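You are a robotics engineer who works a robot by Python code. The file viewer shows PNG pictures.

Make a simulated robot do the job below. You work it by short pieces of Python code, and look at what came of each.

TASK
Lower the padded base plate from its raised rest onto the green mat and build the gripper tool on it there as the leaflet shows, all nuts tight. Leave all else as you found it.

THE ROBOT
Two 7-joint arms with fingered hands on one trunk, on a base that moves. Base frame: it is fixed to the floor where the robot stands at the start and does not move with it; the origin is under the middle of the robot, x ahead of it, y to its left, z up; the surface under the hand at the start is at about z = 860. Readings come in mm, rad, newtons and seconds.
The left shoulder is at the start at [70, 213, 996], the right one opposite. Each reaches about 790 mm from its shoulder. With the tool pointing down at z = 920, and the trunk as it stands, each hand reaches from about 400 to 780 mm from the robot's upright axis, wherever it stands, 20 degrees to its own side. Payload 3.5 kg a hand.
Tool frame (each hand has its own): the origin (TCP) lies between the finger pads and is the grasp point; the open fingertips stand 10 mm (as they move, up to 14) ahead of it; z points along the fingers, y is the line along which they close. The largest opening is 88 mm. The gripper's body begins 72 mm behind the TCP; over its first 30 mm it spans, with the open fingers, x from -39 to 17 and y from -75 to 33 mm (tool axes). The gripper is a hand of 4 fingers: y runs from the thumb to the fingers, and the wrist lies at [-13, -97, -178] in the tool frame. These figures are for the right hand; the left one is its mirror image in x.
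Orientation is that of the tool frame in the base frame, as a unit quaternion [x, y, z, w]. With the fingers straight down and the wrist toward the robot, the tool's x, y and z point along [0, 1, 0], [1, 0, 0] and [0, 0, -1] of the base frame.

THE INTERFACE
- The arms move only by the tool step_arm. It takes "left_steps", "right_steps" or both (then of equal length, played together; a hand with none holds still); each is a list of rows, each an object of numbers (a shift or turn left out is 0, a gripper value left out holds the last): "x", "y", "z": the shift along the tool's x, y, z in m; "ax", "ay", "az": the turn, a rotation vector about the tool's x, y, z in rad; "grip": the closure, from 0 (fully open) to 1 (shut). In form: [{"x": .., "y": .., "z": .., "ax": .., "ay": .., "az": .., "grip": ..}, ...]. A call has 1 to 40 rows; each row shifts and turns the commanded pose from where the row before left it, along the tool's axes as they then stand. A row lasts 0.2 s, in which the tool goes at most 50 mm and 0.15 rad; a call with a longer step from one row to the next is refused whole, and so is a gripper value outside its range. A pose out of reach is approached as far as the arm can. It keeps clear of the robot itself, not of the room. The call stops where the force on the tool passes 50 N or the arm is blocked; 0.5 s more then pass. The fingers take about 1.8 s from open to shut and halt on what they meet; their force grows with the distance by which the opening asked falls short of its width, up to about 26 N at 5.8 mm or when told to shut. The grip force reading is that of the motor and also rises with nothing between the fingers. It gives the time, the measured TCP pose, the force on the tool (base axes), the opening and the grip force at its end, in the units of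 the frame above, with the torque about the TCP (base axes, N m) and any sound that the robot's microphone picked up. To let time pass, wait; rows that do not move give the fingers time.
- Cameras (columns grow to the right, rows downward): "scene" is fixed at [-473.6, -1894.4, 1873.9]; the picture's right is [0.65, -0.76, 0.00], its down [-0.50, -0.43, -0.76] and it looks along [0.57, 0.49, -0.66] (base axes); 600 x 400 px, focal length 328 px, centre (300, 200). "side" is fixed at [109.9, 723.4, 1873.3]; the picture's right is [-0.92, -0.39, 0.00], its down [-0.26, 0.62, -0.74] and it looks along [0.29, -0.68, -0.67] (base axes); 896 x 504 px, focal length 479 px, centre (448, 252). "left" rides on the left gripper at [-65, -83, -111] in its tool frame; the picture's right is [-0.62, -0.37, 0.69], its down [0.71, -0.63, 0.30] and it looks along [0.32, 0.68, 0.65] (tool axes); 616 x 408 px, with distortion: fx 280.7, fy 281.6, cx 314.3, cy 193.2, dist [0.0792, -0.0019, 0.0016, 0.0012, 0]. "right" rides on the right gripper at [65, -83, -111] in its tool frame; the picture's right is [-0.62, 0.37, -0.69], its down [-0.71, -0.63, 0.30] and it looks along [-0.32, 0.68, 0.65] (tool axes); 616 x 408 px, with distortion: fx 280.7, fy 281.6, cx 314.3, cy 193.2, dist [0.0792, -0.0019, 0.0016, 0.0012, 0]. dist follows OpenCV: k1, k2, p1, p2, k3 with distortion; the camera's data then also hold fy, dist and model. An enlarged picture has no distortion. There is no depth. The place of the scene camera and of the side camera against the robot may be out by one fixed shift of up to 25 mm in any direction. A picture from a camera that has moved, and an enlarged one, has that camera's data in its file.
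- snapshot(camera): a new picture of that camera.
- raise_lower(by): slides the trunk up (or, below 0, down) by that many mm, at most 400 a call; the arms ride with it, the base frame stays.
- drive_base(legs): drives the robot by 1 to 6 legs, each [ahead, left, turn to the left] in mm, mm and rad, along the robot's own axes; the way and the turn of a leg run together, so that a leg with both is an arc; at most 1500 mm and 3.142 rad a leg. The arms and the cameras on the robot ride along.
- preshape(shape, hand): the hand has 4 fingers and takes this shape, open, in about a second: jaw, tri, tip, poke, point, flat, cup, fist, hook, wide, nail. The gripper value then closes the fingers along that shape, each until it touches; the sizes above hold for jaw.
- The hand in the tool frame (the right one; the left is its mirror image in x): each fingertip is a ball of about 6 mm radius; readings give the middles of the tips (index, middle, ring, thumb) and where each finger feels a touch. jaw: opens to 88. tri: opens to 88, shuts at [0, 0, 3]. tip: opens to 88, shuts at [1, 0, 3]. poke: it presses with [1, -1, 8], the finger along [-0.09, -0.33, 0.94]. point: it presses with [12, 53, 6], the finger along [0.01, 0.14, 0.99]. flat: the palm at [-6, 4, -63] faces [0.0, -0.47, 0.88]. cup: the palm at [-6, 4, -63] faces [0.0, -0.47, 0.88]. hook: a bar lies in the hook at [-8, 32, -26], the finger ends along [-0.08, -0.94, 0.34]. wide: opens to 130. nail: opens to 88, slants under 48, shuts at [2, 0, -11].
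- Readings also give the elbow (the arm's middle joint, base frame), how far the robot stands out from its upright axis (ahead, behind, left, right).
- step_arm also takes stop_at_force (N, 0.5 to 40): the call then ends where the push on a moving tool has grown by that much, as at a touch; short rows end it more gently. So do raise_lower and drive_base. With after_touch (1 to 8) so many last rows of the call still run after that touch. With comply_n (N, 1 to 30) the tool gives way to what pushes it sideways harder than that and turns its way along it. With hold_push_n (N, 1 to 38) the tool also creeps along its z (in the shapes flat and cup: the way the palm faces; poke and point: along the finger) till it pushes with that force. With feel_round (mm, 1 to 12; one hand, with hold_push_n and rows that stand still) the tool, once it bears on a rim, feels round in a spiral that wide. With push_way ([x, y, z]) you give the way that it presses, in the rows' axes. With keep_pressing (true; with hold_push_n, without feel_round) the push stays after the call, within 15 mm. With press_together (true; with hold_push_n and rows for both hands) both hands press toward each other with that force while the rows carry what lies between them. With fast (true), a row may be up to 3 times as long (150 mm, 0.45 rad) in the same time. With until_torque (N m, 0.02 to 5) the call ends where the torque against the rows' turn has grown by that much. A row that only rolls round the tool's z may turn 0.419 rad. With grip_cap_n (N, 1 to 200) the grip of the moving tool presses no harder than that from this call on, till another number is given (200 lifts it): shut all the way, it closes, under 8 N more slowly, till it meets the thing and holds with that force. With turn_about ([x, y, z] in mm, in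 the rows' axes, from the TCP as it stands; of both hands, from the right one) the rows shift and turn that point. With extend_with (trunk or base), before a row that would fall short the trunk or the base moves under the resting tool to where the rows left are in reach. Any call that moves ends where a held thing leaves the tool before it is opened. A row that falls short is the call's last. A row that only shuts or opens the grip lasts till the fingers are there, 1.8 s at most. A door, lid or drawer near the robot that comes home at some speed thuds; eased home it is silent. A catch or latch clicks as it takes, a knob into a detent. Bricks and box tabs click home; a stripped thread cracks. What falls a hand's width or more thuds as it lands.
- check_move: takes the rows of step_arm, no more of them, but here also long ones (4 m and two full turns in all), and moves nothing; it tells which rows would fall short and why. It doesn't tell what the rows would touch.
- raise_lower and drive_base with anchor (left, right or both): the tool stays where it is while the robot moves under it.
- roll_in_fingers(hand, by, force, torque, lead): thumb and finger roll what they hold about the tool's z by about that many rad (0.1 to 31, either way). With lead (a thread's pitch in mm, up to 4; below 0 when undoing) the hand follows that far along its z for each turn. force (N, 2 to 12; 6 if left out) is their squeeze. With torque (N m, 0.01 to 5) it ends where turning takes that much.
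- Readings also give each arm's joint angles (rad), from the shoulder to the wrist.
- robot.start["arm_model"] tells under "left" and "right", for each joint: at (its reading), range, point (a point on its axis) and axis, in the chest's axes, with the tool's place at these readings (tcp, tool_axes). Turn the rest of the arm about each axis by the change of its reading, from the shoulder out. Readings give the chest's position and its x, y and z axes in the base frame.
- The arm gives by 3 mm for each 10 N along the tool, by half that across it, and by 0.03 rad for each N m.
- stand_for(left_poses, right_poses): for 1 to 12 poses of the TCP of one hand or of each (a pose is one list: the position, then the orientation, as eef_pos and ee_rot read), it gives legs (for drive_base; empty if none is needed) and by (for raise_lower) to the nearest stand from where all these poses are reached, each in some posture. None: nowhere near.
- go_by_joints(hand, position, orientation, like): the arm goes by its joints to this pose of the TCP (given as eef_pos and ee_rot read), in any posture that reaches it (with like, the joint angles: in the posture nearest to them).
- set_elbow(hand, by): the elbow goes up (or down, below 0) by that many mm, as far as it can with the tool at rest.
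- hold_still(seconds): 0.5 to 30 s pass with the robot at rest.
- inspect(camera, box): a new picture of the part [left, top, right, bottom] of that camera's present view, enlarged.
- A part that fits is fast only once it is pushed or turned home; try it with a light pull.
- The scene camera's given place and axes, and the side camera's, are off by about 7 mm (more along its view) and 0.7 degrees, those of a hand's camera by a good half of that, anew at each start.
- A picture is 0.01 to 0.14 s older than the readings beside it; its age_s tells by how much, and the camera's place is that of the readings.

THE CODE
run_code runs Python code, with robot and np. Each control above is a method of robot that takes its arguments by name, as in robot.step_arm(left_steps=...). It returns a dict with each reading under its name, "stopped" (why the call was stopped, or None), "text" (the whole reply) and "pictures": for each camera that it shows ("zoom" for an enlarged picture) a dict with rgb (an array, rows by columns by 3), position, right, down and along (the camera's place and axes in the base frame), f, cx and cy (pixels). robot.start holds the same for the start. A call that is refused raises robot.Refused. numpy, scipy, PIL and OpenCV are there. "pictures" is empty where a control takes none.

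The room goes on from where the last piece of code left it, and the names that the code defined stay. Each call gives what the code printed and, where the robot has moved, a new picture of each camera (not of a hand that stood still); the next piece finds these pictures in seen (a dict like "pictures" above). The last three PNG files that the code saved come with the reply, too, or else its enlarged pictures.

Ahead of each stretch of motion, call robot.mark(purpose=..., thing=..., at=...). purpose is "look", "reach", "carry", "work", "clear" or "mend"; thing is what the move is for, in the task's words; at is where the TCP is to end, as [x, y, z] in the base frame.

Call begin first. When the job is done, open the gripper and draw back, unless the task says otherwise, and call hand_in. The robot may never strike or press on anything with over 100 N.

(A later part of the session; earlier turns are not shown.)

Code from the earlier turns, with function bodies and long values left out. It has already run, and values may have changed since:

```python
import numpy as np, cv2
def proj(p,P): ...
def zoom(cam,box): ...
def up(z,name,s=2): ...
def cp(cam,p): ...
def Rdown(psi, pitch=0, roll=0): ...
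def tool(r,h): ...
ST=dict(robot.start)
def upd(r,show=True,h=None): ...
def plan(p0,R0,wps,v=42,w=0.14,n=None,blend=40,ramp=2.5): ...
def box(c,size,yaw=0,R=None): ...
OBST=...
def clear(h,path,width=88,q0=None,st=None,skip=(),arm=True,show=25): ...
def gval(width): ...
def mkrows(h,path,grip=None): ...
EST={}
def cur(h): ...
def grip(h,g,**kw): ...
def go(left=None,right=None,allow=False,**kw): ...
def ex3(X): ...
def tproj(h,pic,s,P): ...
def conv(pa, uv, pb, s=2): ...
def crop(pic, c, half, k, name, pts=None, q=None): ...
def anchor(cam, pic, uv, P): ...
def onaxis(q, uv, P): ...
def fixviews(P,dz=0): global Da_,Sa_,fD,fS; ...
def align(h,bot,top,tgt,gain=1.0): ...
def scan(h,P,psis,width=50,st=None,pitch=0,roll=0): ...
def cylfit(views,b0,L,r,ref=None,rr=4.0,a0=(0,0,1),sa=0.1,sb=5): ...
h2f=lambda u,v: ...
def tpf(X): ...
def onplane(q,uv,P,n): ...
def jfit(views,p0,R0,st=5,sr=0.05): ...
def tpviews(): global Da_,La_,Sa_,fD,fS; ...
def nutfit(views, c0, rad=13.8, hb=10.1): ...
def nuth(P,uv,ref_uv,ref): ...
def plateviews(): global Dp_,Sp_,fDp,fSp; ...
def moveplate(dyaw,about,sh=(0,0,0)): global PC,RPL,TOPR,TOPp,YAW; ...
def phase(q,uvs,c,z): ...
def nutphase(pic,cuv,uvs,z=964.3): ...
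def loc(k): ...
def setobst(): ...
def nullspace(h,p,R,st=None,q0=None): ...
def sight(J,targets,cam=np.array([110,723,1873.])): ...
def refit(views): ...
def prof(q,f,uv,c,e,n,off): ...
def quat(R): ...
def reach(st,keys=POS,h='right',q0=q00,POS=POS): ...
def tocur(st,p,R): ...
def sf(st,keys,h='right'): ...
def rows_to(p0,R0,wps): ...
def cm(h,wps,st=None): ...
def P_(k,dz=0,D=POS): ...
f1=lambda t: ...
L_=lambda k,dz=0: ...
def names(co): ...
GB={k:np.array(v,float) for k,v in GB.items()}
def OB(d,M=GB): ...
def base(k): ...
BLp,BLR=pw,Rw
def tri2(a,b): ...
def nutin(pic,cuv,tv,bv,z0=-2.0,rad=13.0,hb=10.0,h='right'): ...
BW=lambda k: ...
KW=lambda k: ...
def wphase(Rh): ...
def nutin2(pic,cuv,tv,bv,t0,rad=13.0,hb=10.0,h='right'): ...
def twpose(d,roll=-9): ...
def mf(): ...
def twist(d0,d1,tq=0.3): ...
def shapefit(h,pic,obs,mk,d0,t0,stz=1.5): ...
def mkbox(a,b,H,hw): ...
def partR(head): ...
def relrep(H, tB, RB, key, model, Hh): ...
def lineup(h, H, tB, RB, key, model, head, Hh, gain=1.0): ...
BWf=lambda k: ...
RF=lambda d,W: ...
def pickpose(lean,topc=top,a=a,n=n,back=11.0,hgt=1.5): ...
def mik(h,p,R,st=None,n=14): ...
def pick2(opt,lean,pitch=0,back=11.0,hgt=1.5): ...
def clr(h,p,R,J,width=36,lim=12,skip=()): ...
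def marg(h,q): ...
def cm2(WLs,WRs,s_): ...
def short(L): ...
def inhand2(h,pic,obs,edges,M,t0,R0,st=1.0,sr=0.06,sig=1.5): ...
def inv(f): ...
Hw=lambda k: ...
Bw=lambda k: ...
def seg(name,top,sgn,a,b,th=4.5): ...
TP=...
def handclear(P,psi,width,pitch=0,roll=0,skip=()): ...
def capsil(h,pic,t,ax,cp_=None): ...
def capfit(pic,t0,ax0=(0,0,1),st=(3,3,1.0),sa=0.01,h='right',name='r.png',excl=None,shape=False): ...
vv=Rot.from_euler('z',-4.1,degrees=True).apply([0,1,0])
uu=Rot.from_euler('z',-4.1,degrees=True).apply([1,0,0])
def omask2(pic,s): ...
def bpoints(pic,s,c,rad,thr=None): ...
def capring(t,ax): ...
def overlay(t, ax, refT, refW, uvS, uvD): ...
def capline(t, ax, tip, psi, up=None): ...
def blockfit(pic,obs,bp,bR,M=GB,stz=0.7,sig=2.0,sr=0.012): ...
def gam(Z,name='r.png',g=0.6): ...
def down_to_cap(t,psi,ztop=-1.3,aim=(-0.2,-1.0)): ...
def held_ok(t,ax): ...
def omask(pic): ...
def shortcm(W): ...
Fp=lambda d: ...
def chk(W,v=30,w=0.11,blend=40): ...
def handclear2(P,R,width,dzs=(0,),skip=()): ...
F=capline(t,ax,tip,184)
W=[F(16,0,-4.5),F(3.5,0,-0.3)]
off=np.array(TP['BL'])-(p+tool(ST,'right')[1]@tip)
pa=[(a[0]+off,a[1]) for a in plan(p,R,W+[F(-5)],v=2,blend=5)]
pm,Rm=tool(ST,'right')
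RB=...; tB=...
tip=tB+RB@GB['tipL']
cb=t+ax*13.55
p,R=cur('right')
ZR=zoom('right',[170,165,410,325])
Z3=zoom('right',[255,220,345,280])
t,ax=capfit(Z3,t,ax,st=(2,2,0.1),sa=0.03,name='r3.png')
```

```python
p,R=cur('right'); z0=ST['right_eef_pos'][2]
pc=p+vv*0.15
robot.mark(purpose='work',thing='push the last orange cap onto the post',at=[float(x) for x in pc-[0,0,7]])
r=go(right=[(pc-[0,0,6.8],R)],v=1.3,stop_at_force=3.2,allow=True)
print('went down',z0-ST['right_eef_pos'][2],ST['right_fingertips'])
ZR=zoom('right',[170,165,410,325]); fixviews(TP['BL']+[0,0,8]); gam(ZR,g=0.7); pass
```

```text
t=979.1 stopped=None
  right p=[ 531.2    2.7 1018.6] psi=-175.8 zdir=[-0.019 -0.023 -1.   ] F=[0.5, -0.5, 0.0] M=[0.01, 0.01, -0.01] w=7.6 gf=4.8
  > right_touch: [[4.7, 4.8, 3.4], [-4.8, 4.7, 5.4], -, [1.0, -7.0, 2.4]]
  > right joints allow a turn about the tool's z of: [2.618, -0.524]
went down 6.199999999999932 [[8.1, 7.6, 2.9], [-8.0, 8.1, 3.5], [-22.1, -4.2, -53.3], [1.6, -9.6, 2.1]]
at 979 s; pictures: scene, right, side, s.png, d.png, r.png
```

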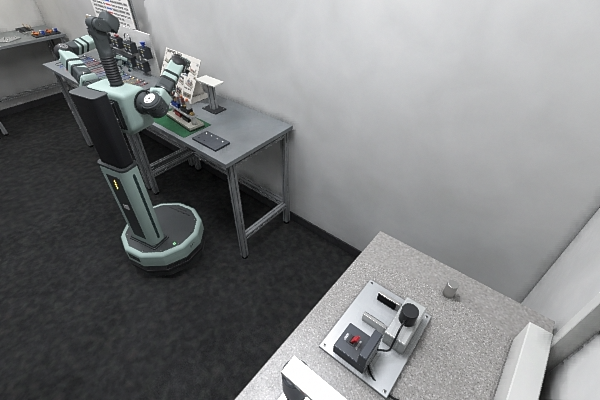

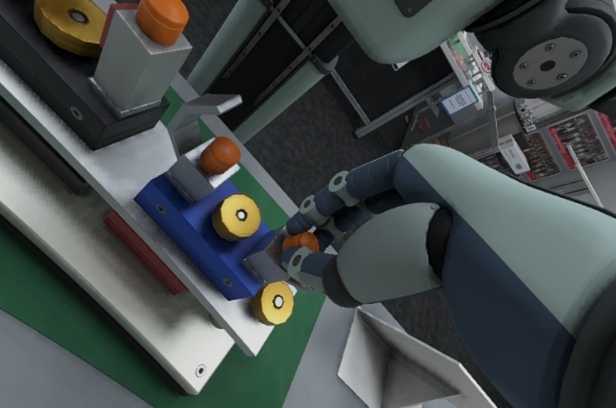

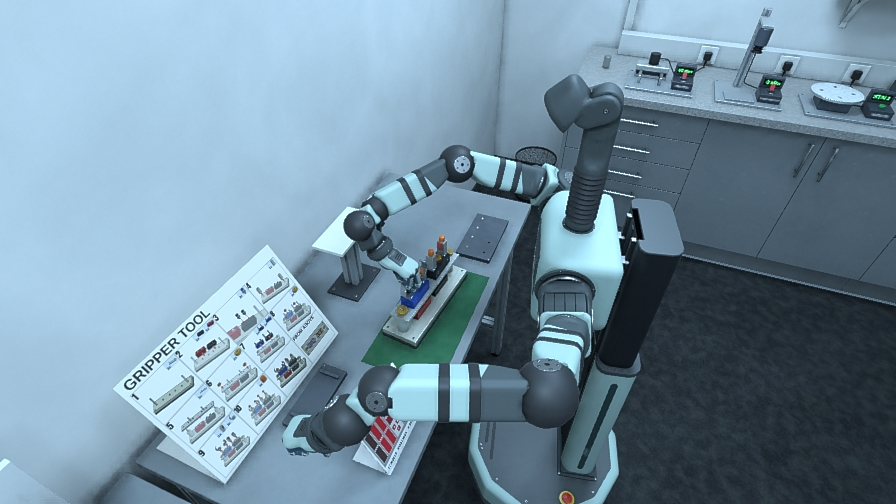

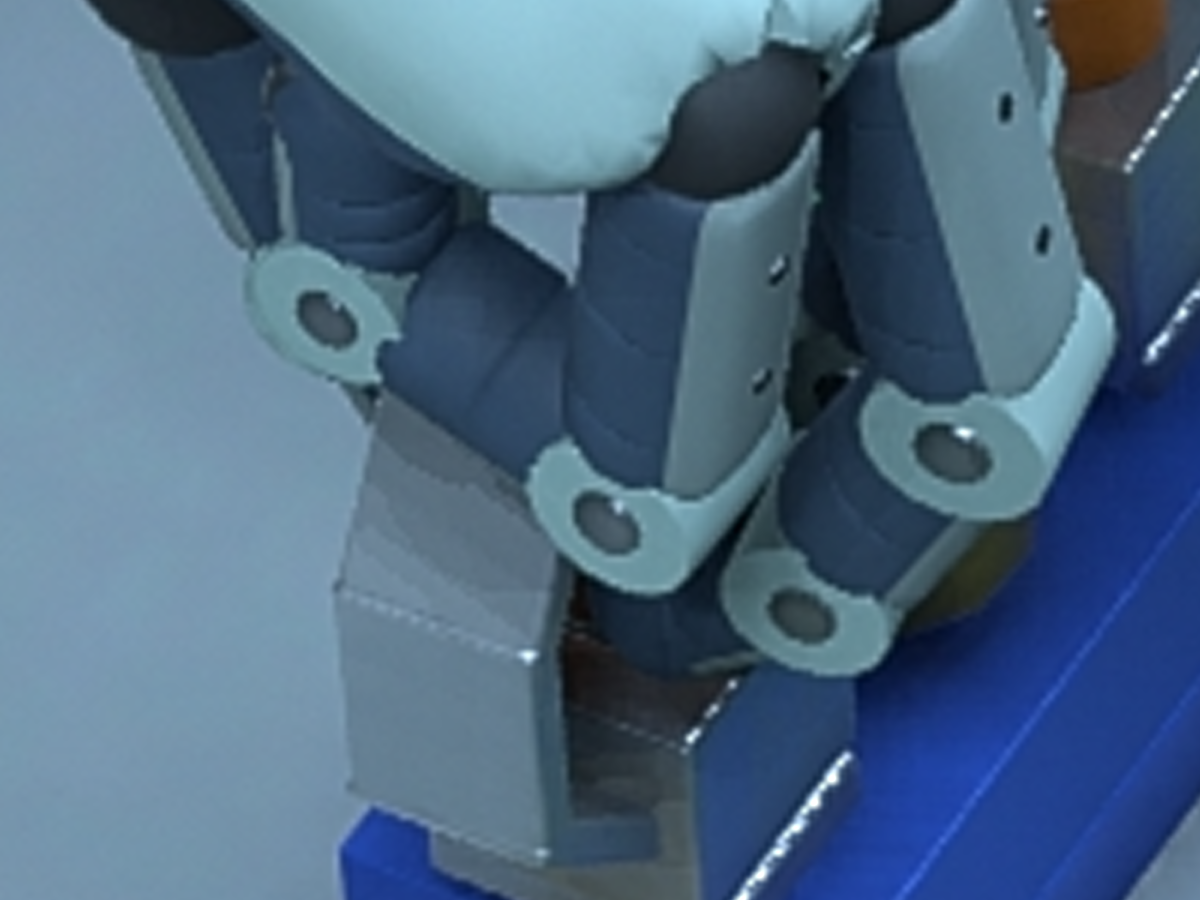

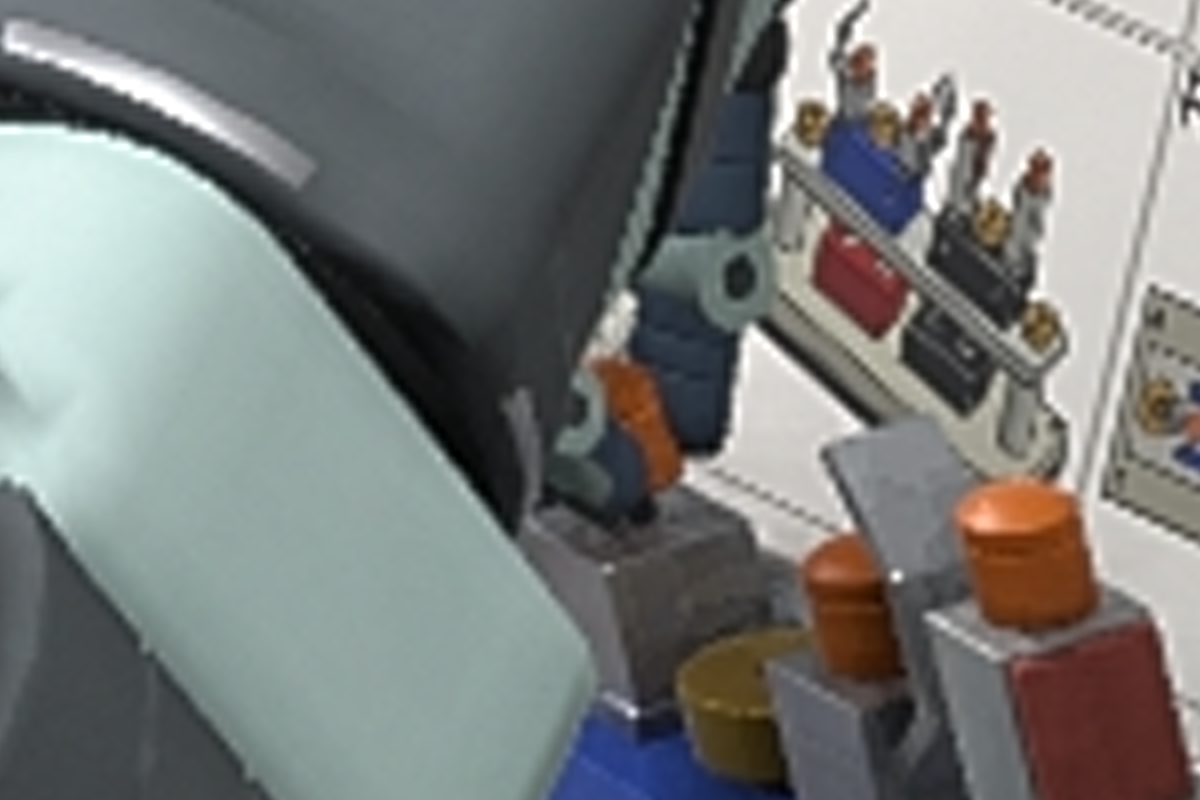

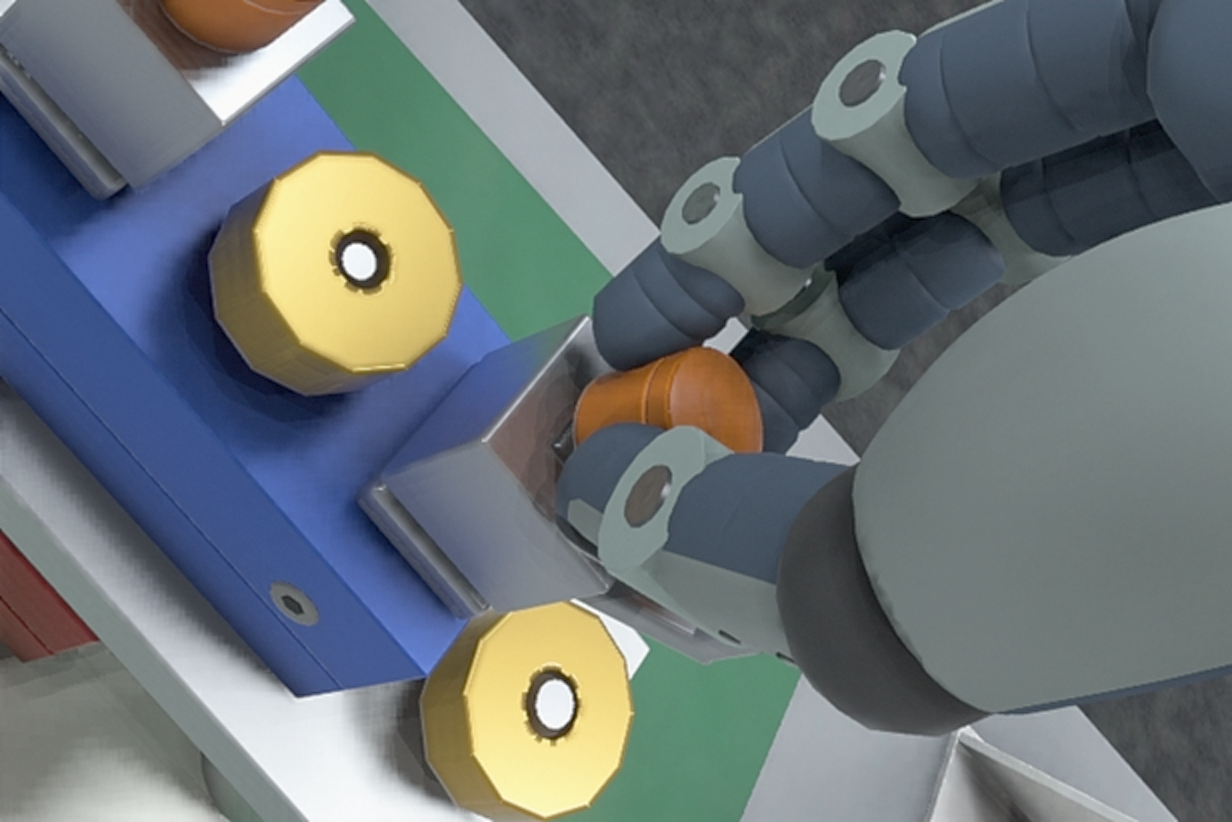

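```python
pm,Rm=tool(ST,'right')
tB,RB=blockfit(ZR,dict(tFL=(421,676),bFL=(297,696),scrFL=(293,604),stud=(359,261),cRNL=(355,21),cRFL=(221,125),cLFR=(484,441),cLNR=(587,316),cLFL=(606,594)),BLp-[0,0,0.6],BLR,stz=0.4)
tip=tB+RB@GB['tipL']; p,R=cur('right'); print(tip)
cw=p+Rm@tip+[0,0,6.0]
r=go(right=[(p-[0,0,1.8],R)],v=1.0,stop_at_force=2.5,allow=True)
if r['stopped']: cw=cw+(cur('right')[0]-(p+(tool(ST,'right')[0]-pm)))
p,R=cur('right')
Fp=lambda d:(cw-vv*1.8+[0,0,d]-R@np.array([-0.3,-0.5,10.0]),R)
print(Fp(4)[0]-p)
robot.mark(purpose='work',thing='press the last orange cap home',at=[float(x) for x in Fp(-1)[0]])
grip('right',gval(21))
go(right=[(p+[0,0,9],R,4),Fp(4)],v=8)
ZW=zoom('right',[200,190,350,290]); fixviews(TP['BL']+[0,0,8]); gam(ZW,g=0.7); pass
```

```text
block shift (world) [ 1.7 -2.   0.3] rot [0.7 0.8 0.1] res px [ 8.  0. -2.  3. -1. -5.  0. -2.  2.  2. -1. -1. -3.  2. -1.  1. -3. -1.]
[-0.93528276  0.19429156  6.3134503 ]
t=980.3 stopped=None
  right p=[ 529.     2.1 1016.3] psi=-175.7 zdir=[-0.016 -0.02  -1.   ] F=[-0.9, -0.6, 1.0] M=[-0.01, 0.0, -0.02] w=5.2 gf=3.1
  > right_touch: [[4.6, 5.2, 3.0], [-4.1, 6.3, 6.1], -, [-0.3, -7.2, 1.7]]
  > right joints allow a turn about the tool's z of: [2.618, -0.524]
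[-0.88435185 -1.13058418 15.48240715]
t=981.8 stopped=None
  right p=[ 529.3    2.1 1016.2] psi=-175.7 zdir=[-0.016 -0.02  -1.   ] F=[-0.4, 0.4, -0.7] M=[0.0, 0.02, 0.01] w=20.4 gf=0.0
  > left_mean force: [-0.01, 0.01, -0.09]
  > right_mean force: [-0.26, -0.23, 0.16]
  > right joints allow a turn about the tool's z of: [2.618, -0.524]
  tips [[7.6, 16.5, 3.1], [-7.6, 16.4, 3.3], [-21.5, -6.1, -47.0], [0.0, -17.5, 2.6]]
t=982.9 stopped=None
  right p=[5.3000e+02 8.0000e-01 1.0329e+03] psi=-175.7 zdir=[-0.016 -0.02  -1.   ] F=[0.8, -0.2, 0.9] M=[0.0, -0.04, -0.01] w=20.6 gf=0.1
  > right joints allow a turn about the tool's z of: [2.793, -0.524]
at 983 s; pictures: scene, right, side, s.png, d.png, r.png
```

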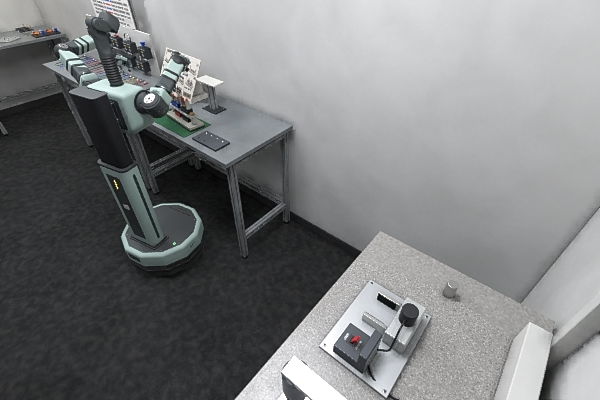

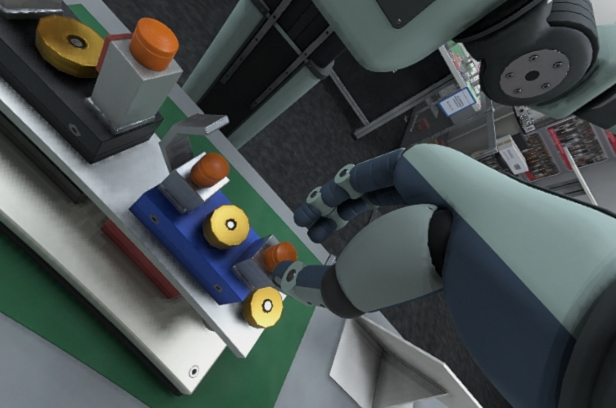

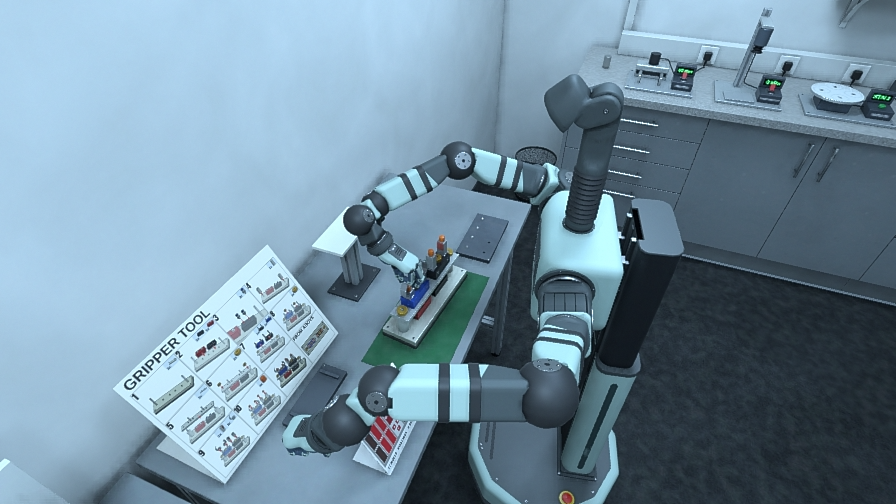

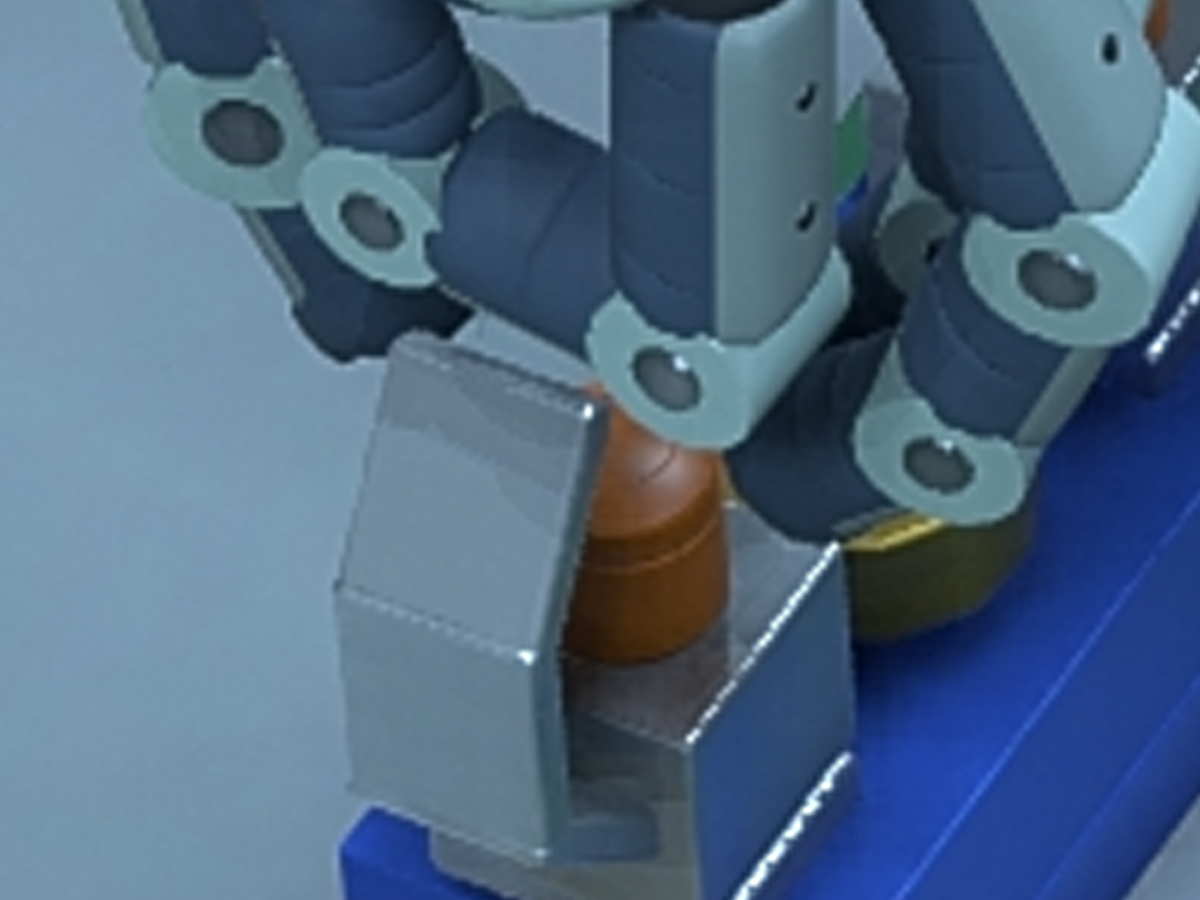

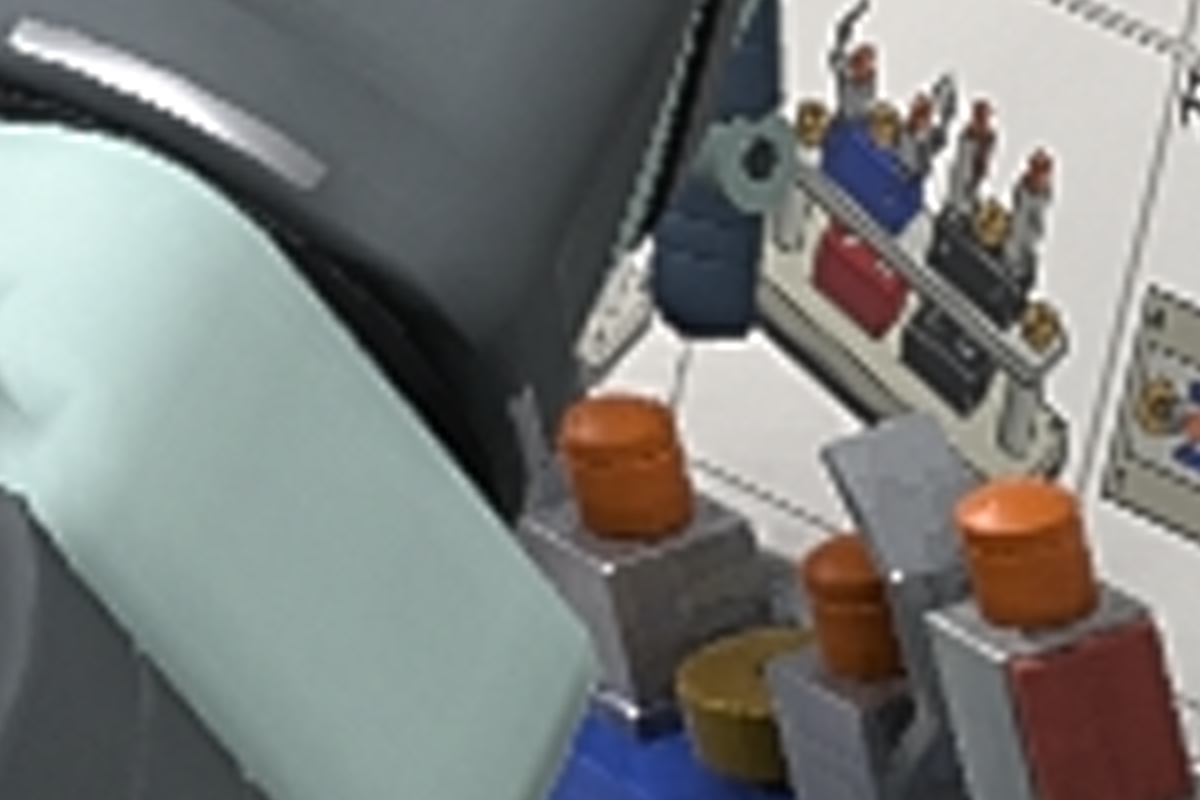

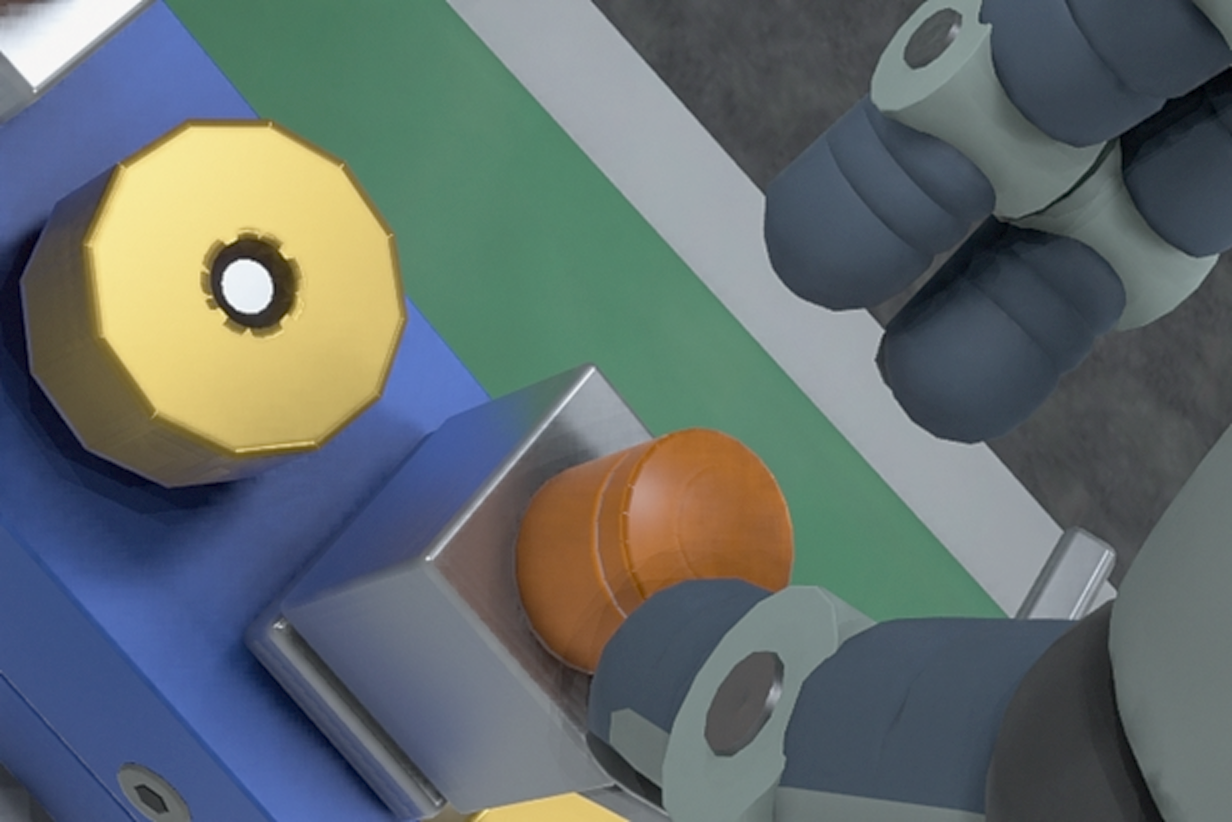

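```python
grip('right',1.0,grip_cap_n=8); z0=ST['right_eef_pos'][2]
r=go(right=[Fp(-9)],v=1.8,stop_at_force=11,allow=True)
print('went down',z0-ST['right_eef_pos'][2],ST['right_fingertips'])
ZW=zoom('right',[200,190,350,290]); fixviews(TP['BL']+[0,0,8]); gam(ZW,g=0.7); pass
```

```text
t=984.2 stopped=None
  right p=[5.2980e+02 9.0000e-01 1.0326e+03] psi=-175.7 zdir=[-0.016 -0.02  -1.   ] F=[-0.8, 0.3, 0.2] M=[0.02, -0.03, -0.02] w=0.1 gf=7.9
  > left_mean force: [-0.11, 0.2, 0.19]
  > right_mean force: [0.19, -0.03, 0.11]
  > right joints allow a turn about the tool's z of: [2.793, -0.524]
  tips [[7.7, 4.2, 2.8], [-7.4, 2.9, 3.7], [-21.5, -6.1, -47.0], [0.2, -4.4, 2.7]]
t=986.2 stopped=stopped in row 7 (right hand): the force on the tool changed by as much as was asked; the commanded pose now lies on the row's line, as far along as the tool got
  right p=[ 530.3    1.1 1030.2] psi=-175.9 zdir=[-0.012 -0.019 -1.   ] F=[-0.3, -0.5, 0.8] M=[0.0, 0.0, 0.01] w=0.1 gf=7.9
  > right joints allow a turn about the tool's z of: [2.793, -0.524]
  > heard: snap
  > stopped in row 7 (right hand): the force on the tool changed by as much as was asked; the commanded pose now lies on the row's line, as far along as the tool got
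  est reset [-0.5 -1.5  9.2]
went down 2.3999999999998636 [[8.2, 4.4, 3.3], [-7.2, 2.2, 2.6], [-20.9, -3.9, -54.4], [0.9, -0.9, 2.1]]
at 986 s; pictures: scene, right, side, s.png, d.png, r.png
```

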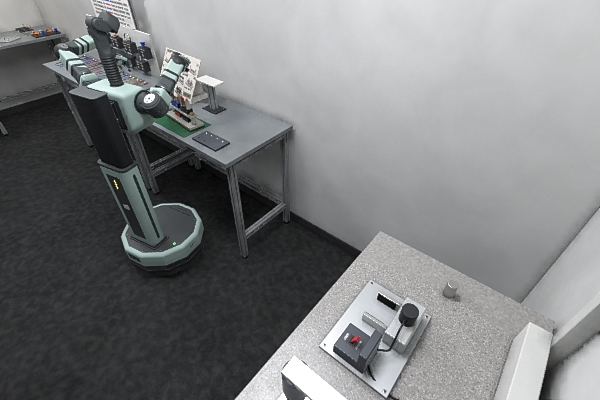

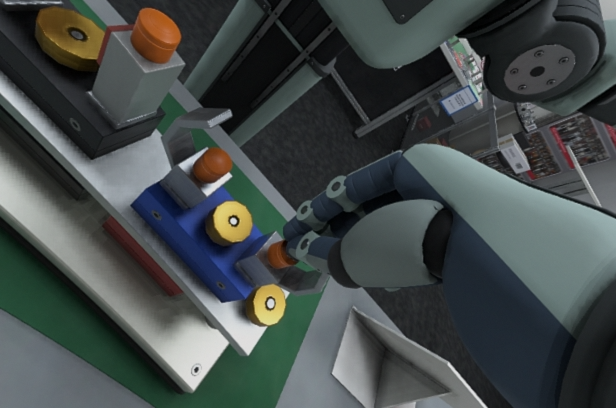

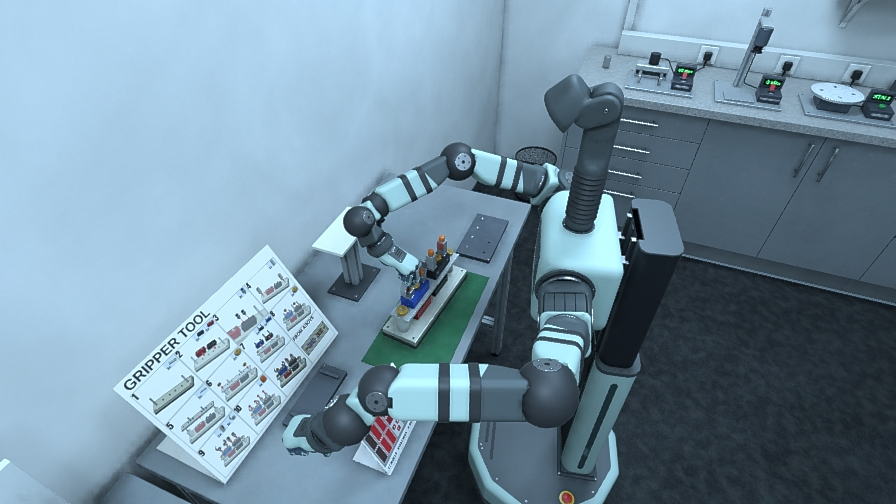

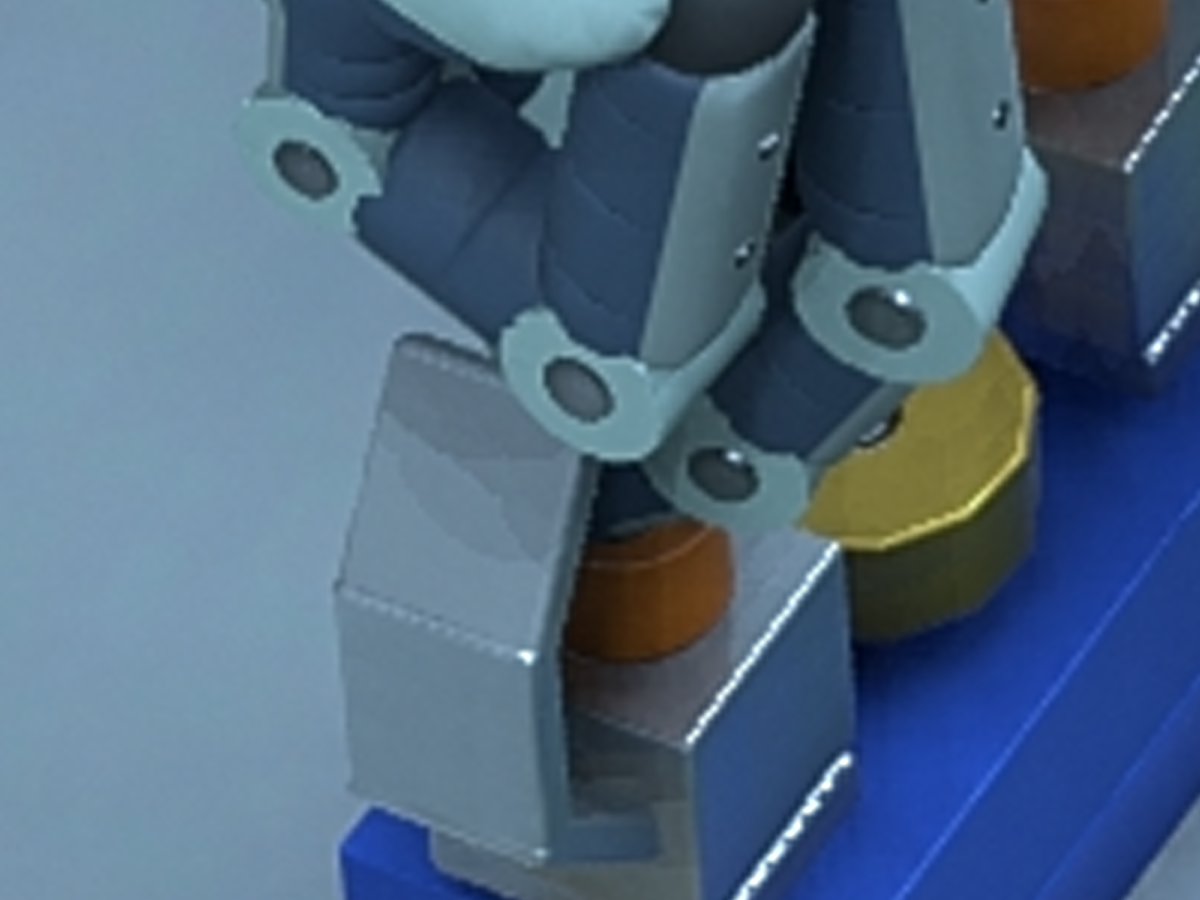

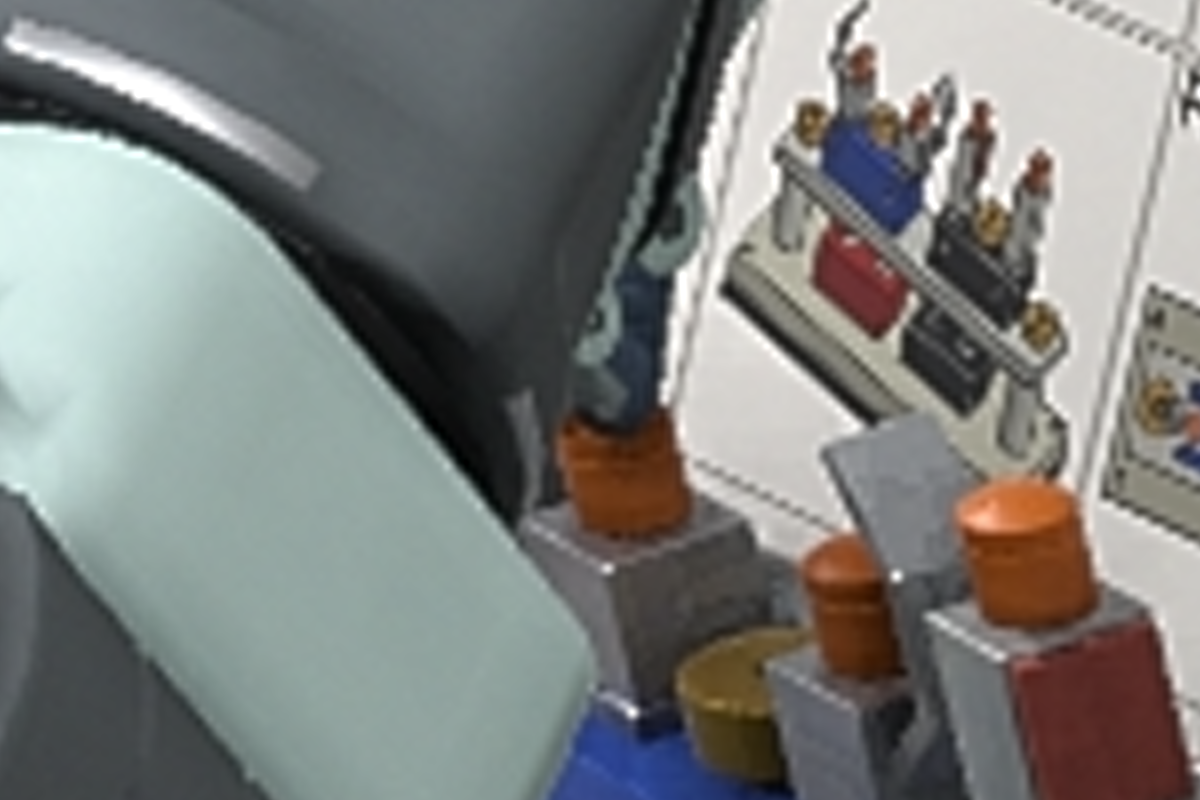

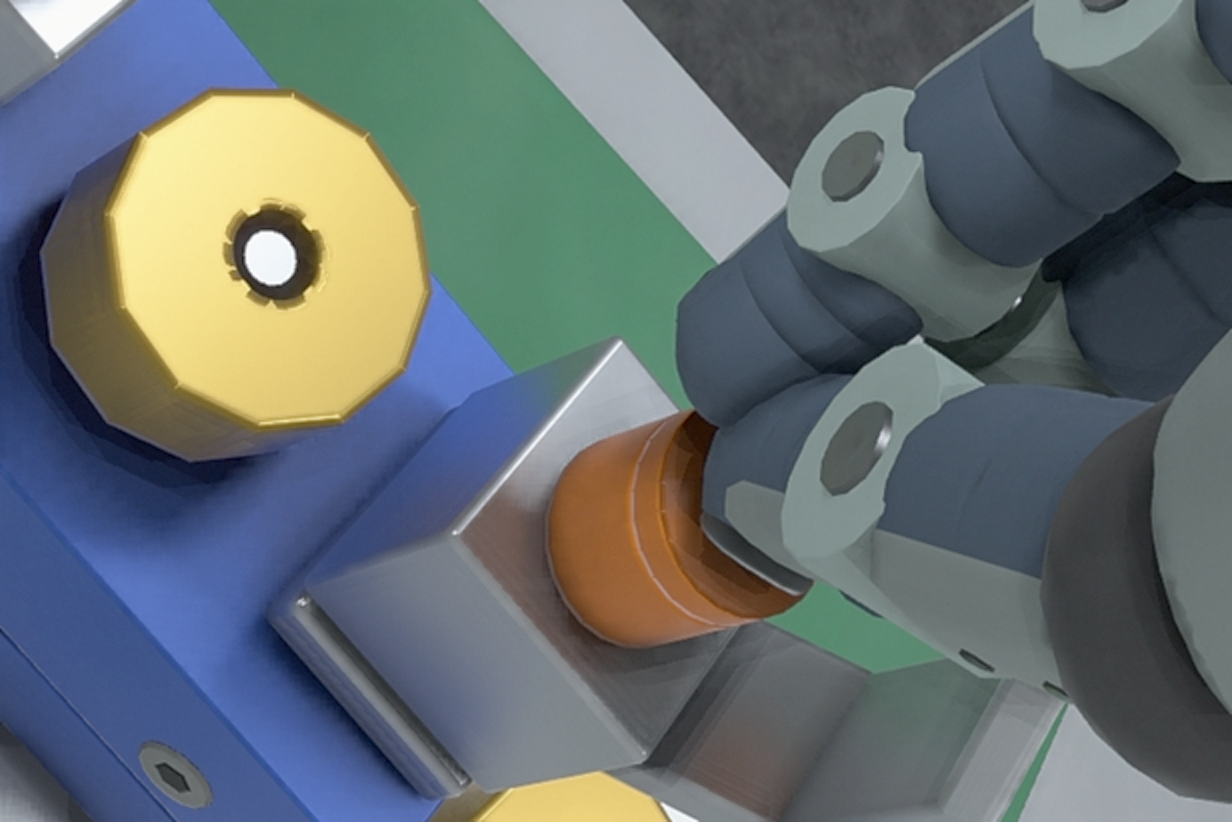

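```python
OBST.pop('c4'); OBST['capBL']=box(TP['BL']+[0,0,-1],[15,15,14])
p,R=cur('right'); pl,Rl=cur('left')
W1=[(p-vv*6+[0,0,7],R,4),(p-vv*12+[0,0,36],R,14),(p-vv*80+uu*15+[0,0,62],Rdown(168)),(np.array([530,-260,1110.]),Rdown(135)),(np.array([500,-400,1100.]),Rdown(115))]
pa=plan(p,R,W1,v=4); q=clear('right',pa[:10],1,show=10); q=clear('right',pa[10:],88,q0=q,show=30); clear('left',[(pl,Rl)],88,show=60)
print(chk(W1[:2],12,0.14)[:2],chk(W1,34,0.14)[:2])
```

```text
right ikerr 0.1 {'BtipL': (9, 'tip', 0), 'BLa3': (6, 'tip', 0), 'capBL': (3, 'tip', 0)}
right ikerr 0.1 {}
left ikerr 0.1 {}
(6, 'every row is in reach') (15, 'every row is in reach')
at 986 s; pictures: scene, side
```

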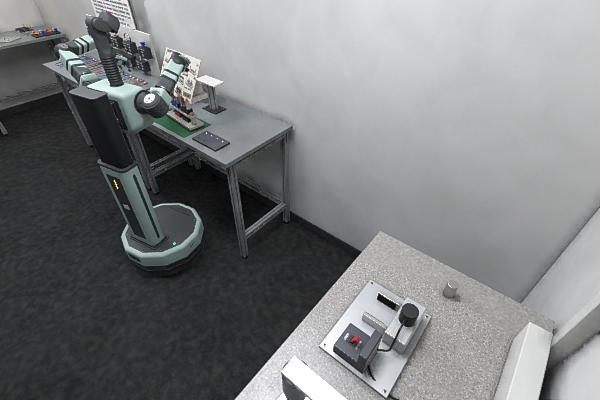

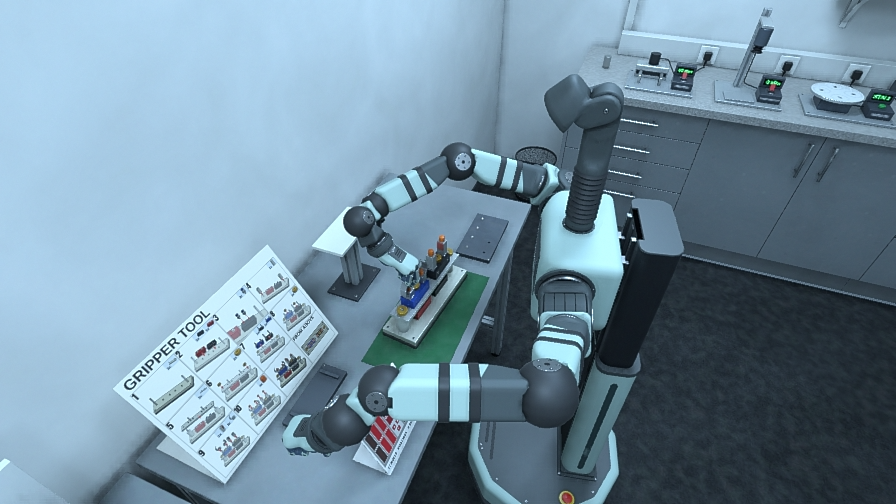

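```python
robot.mark(purpose='clear',thing='finished gripper tool',at=[500.,-400.,1100.])
pa=plan(p,R,W1,v=30,w=0.14); rows=mkrows('right',pa,lambda u: None if u<2.0 else 0.0)
ck=robot.check_move(right_steps=rows)['text']; print(len(rows),ck.split('\n')[0][:150])
assert 'fall short' not in ck
r=upd(robot.step_arm(right_steps=rows,left_steps=[dict(grip=0.0) for _ in rows])); EST.clear()
uv=proj(cp('side',seen['side']),np.array([522,-83,950.])); Zs=zoom('side',[uv[0]-105,uv[1]-62,uv[0]+105,uv[1]+62]); up(Zs,'s.png',1.5)
uv=proj(cp('scene',seen['scene']),np.array([522,-83,950.])); Zd=zoom('scene',[uv[0]-45,uv[1]-30,uv[0]+45,uv[1]+30]); up(Zd,'d.png',2)
uv=proj(cp('scene',seen['scene']),np.array([745,220,960.])); Zl=zoom('scene',[uv[0]-30,uv[1]-24,uv[0]+30,uv[1]+16]); up(Zl,'l.png',2)
```

```text
17 every row is in reach
t=990.5 stopped=None
  left p=[ 481.5  450.8 1066.1] psi=5.1 zdir=[-0.001 -0.001 -1.   ] F=[0.0, 0.5, 0.2] M=[0.01, -0.01, 0.03] w=87.3 gf=0.0
  right p=[ 500.7 -399.8 1099.8] psi=115.2 zdir=[-0.003 -0.003 -1.   ] F=[0.8, -0.6, 0.1] M=[0.01, -0.02, 0.0] w=82.3 gf=0.1
  > left joints allow a turn about the tool's z of: [1.396, -2.269]
  > right joints allow a turn about the tool's z of: [1.571, -1.222]
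at 993 s; pictures: scene, right, left, side, s.png, d.png, l.png
```

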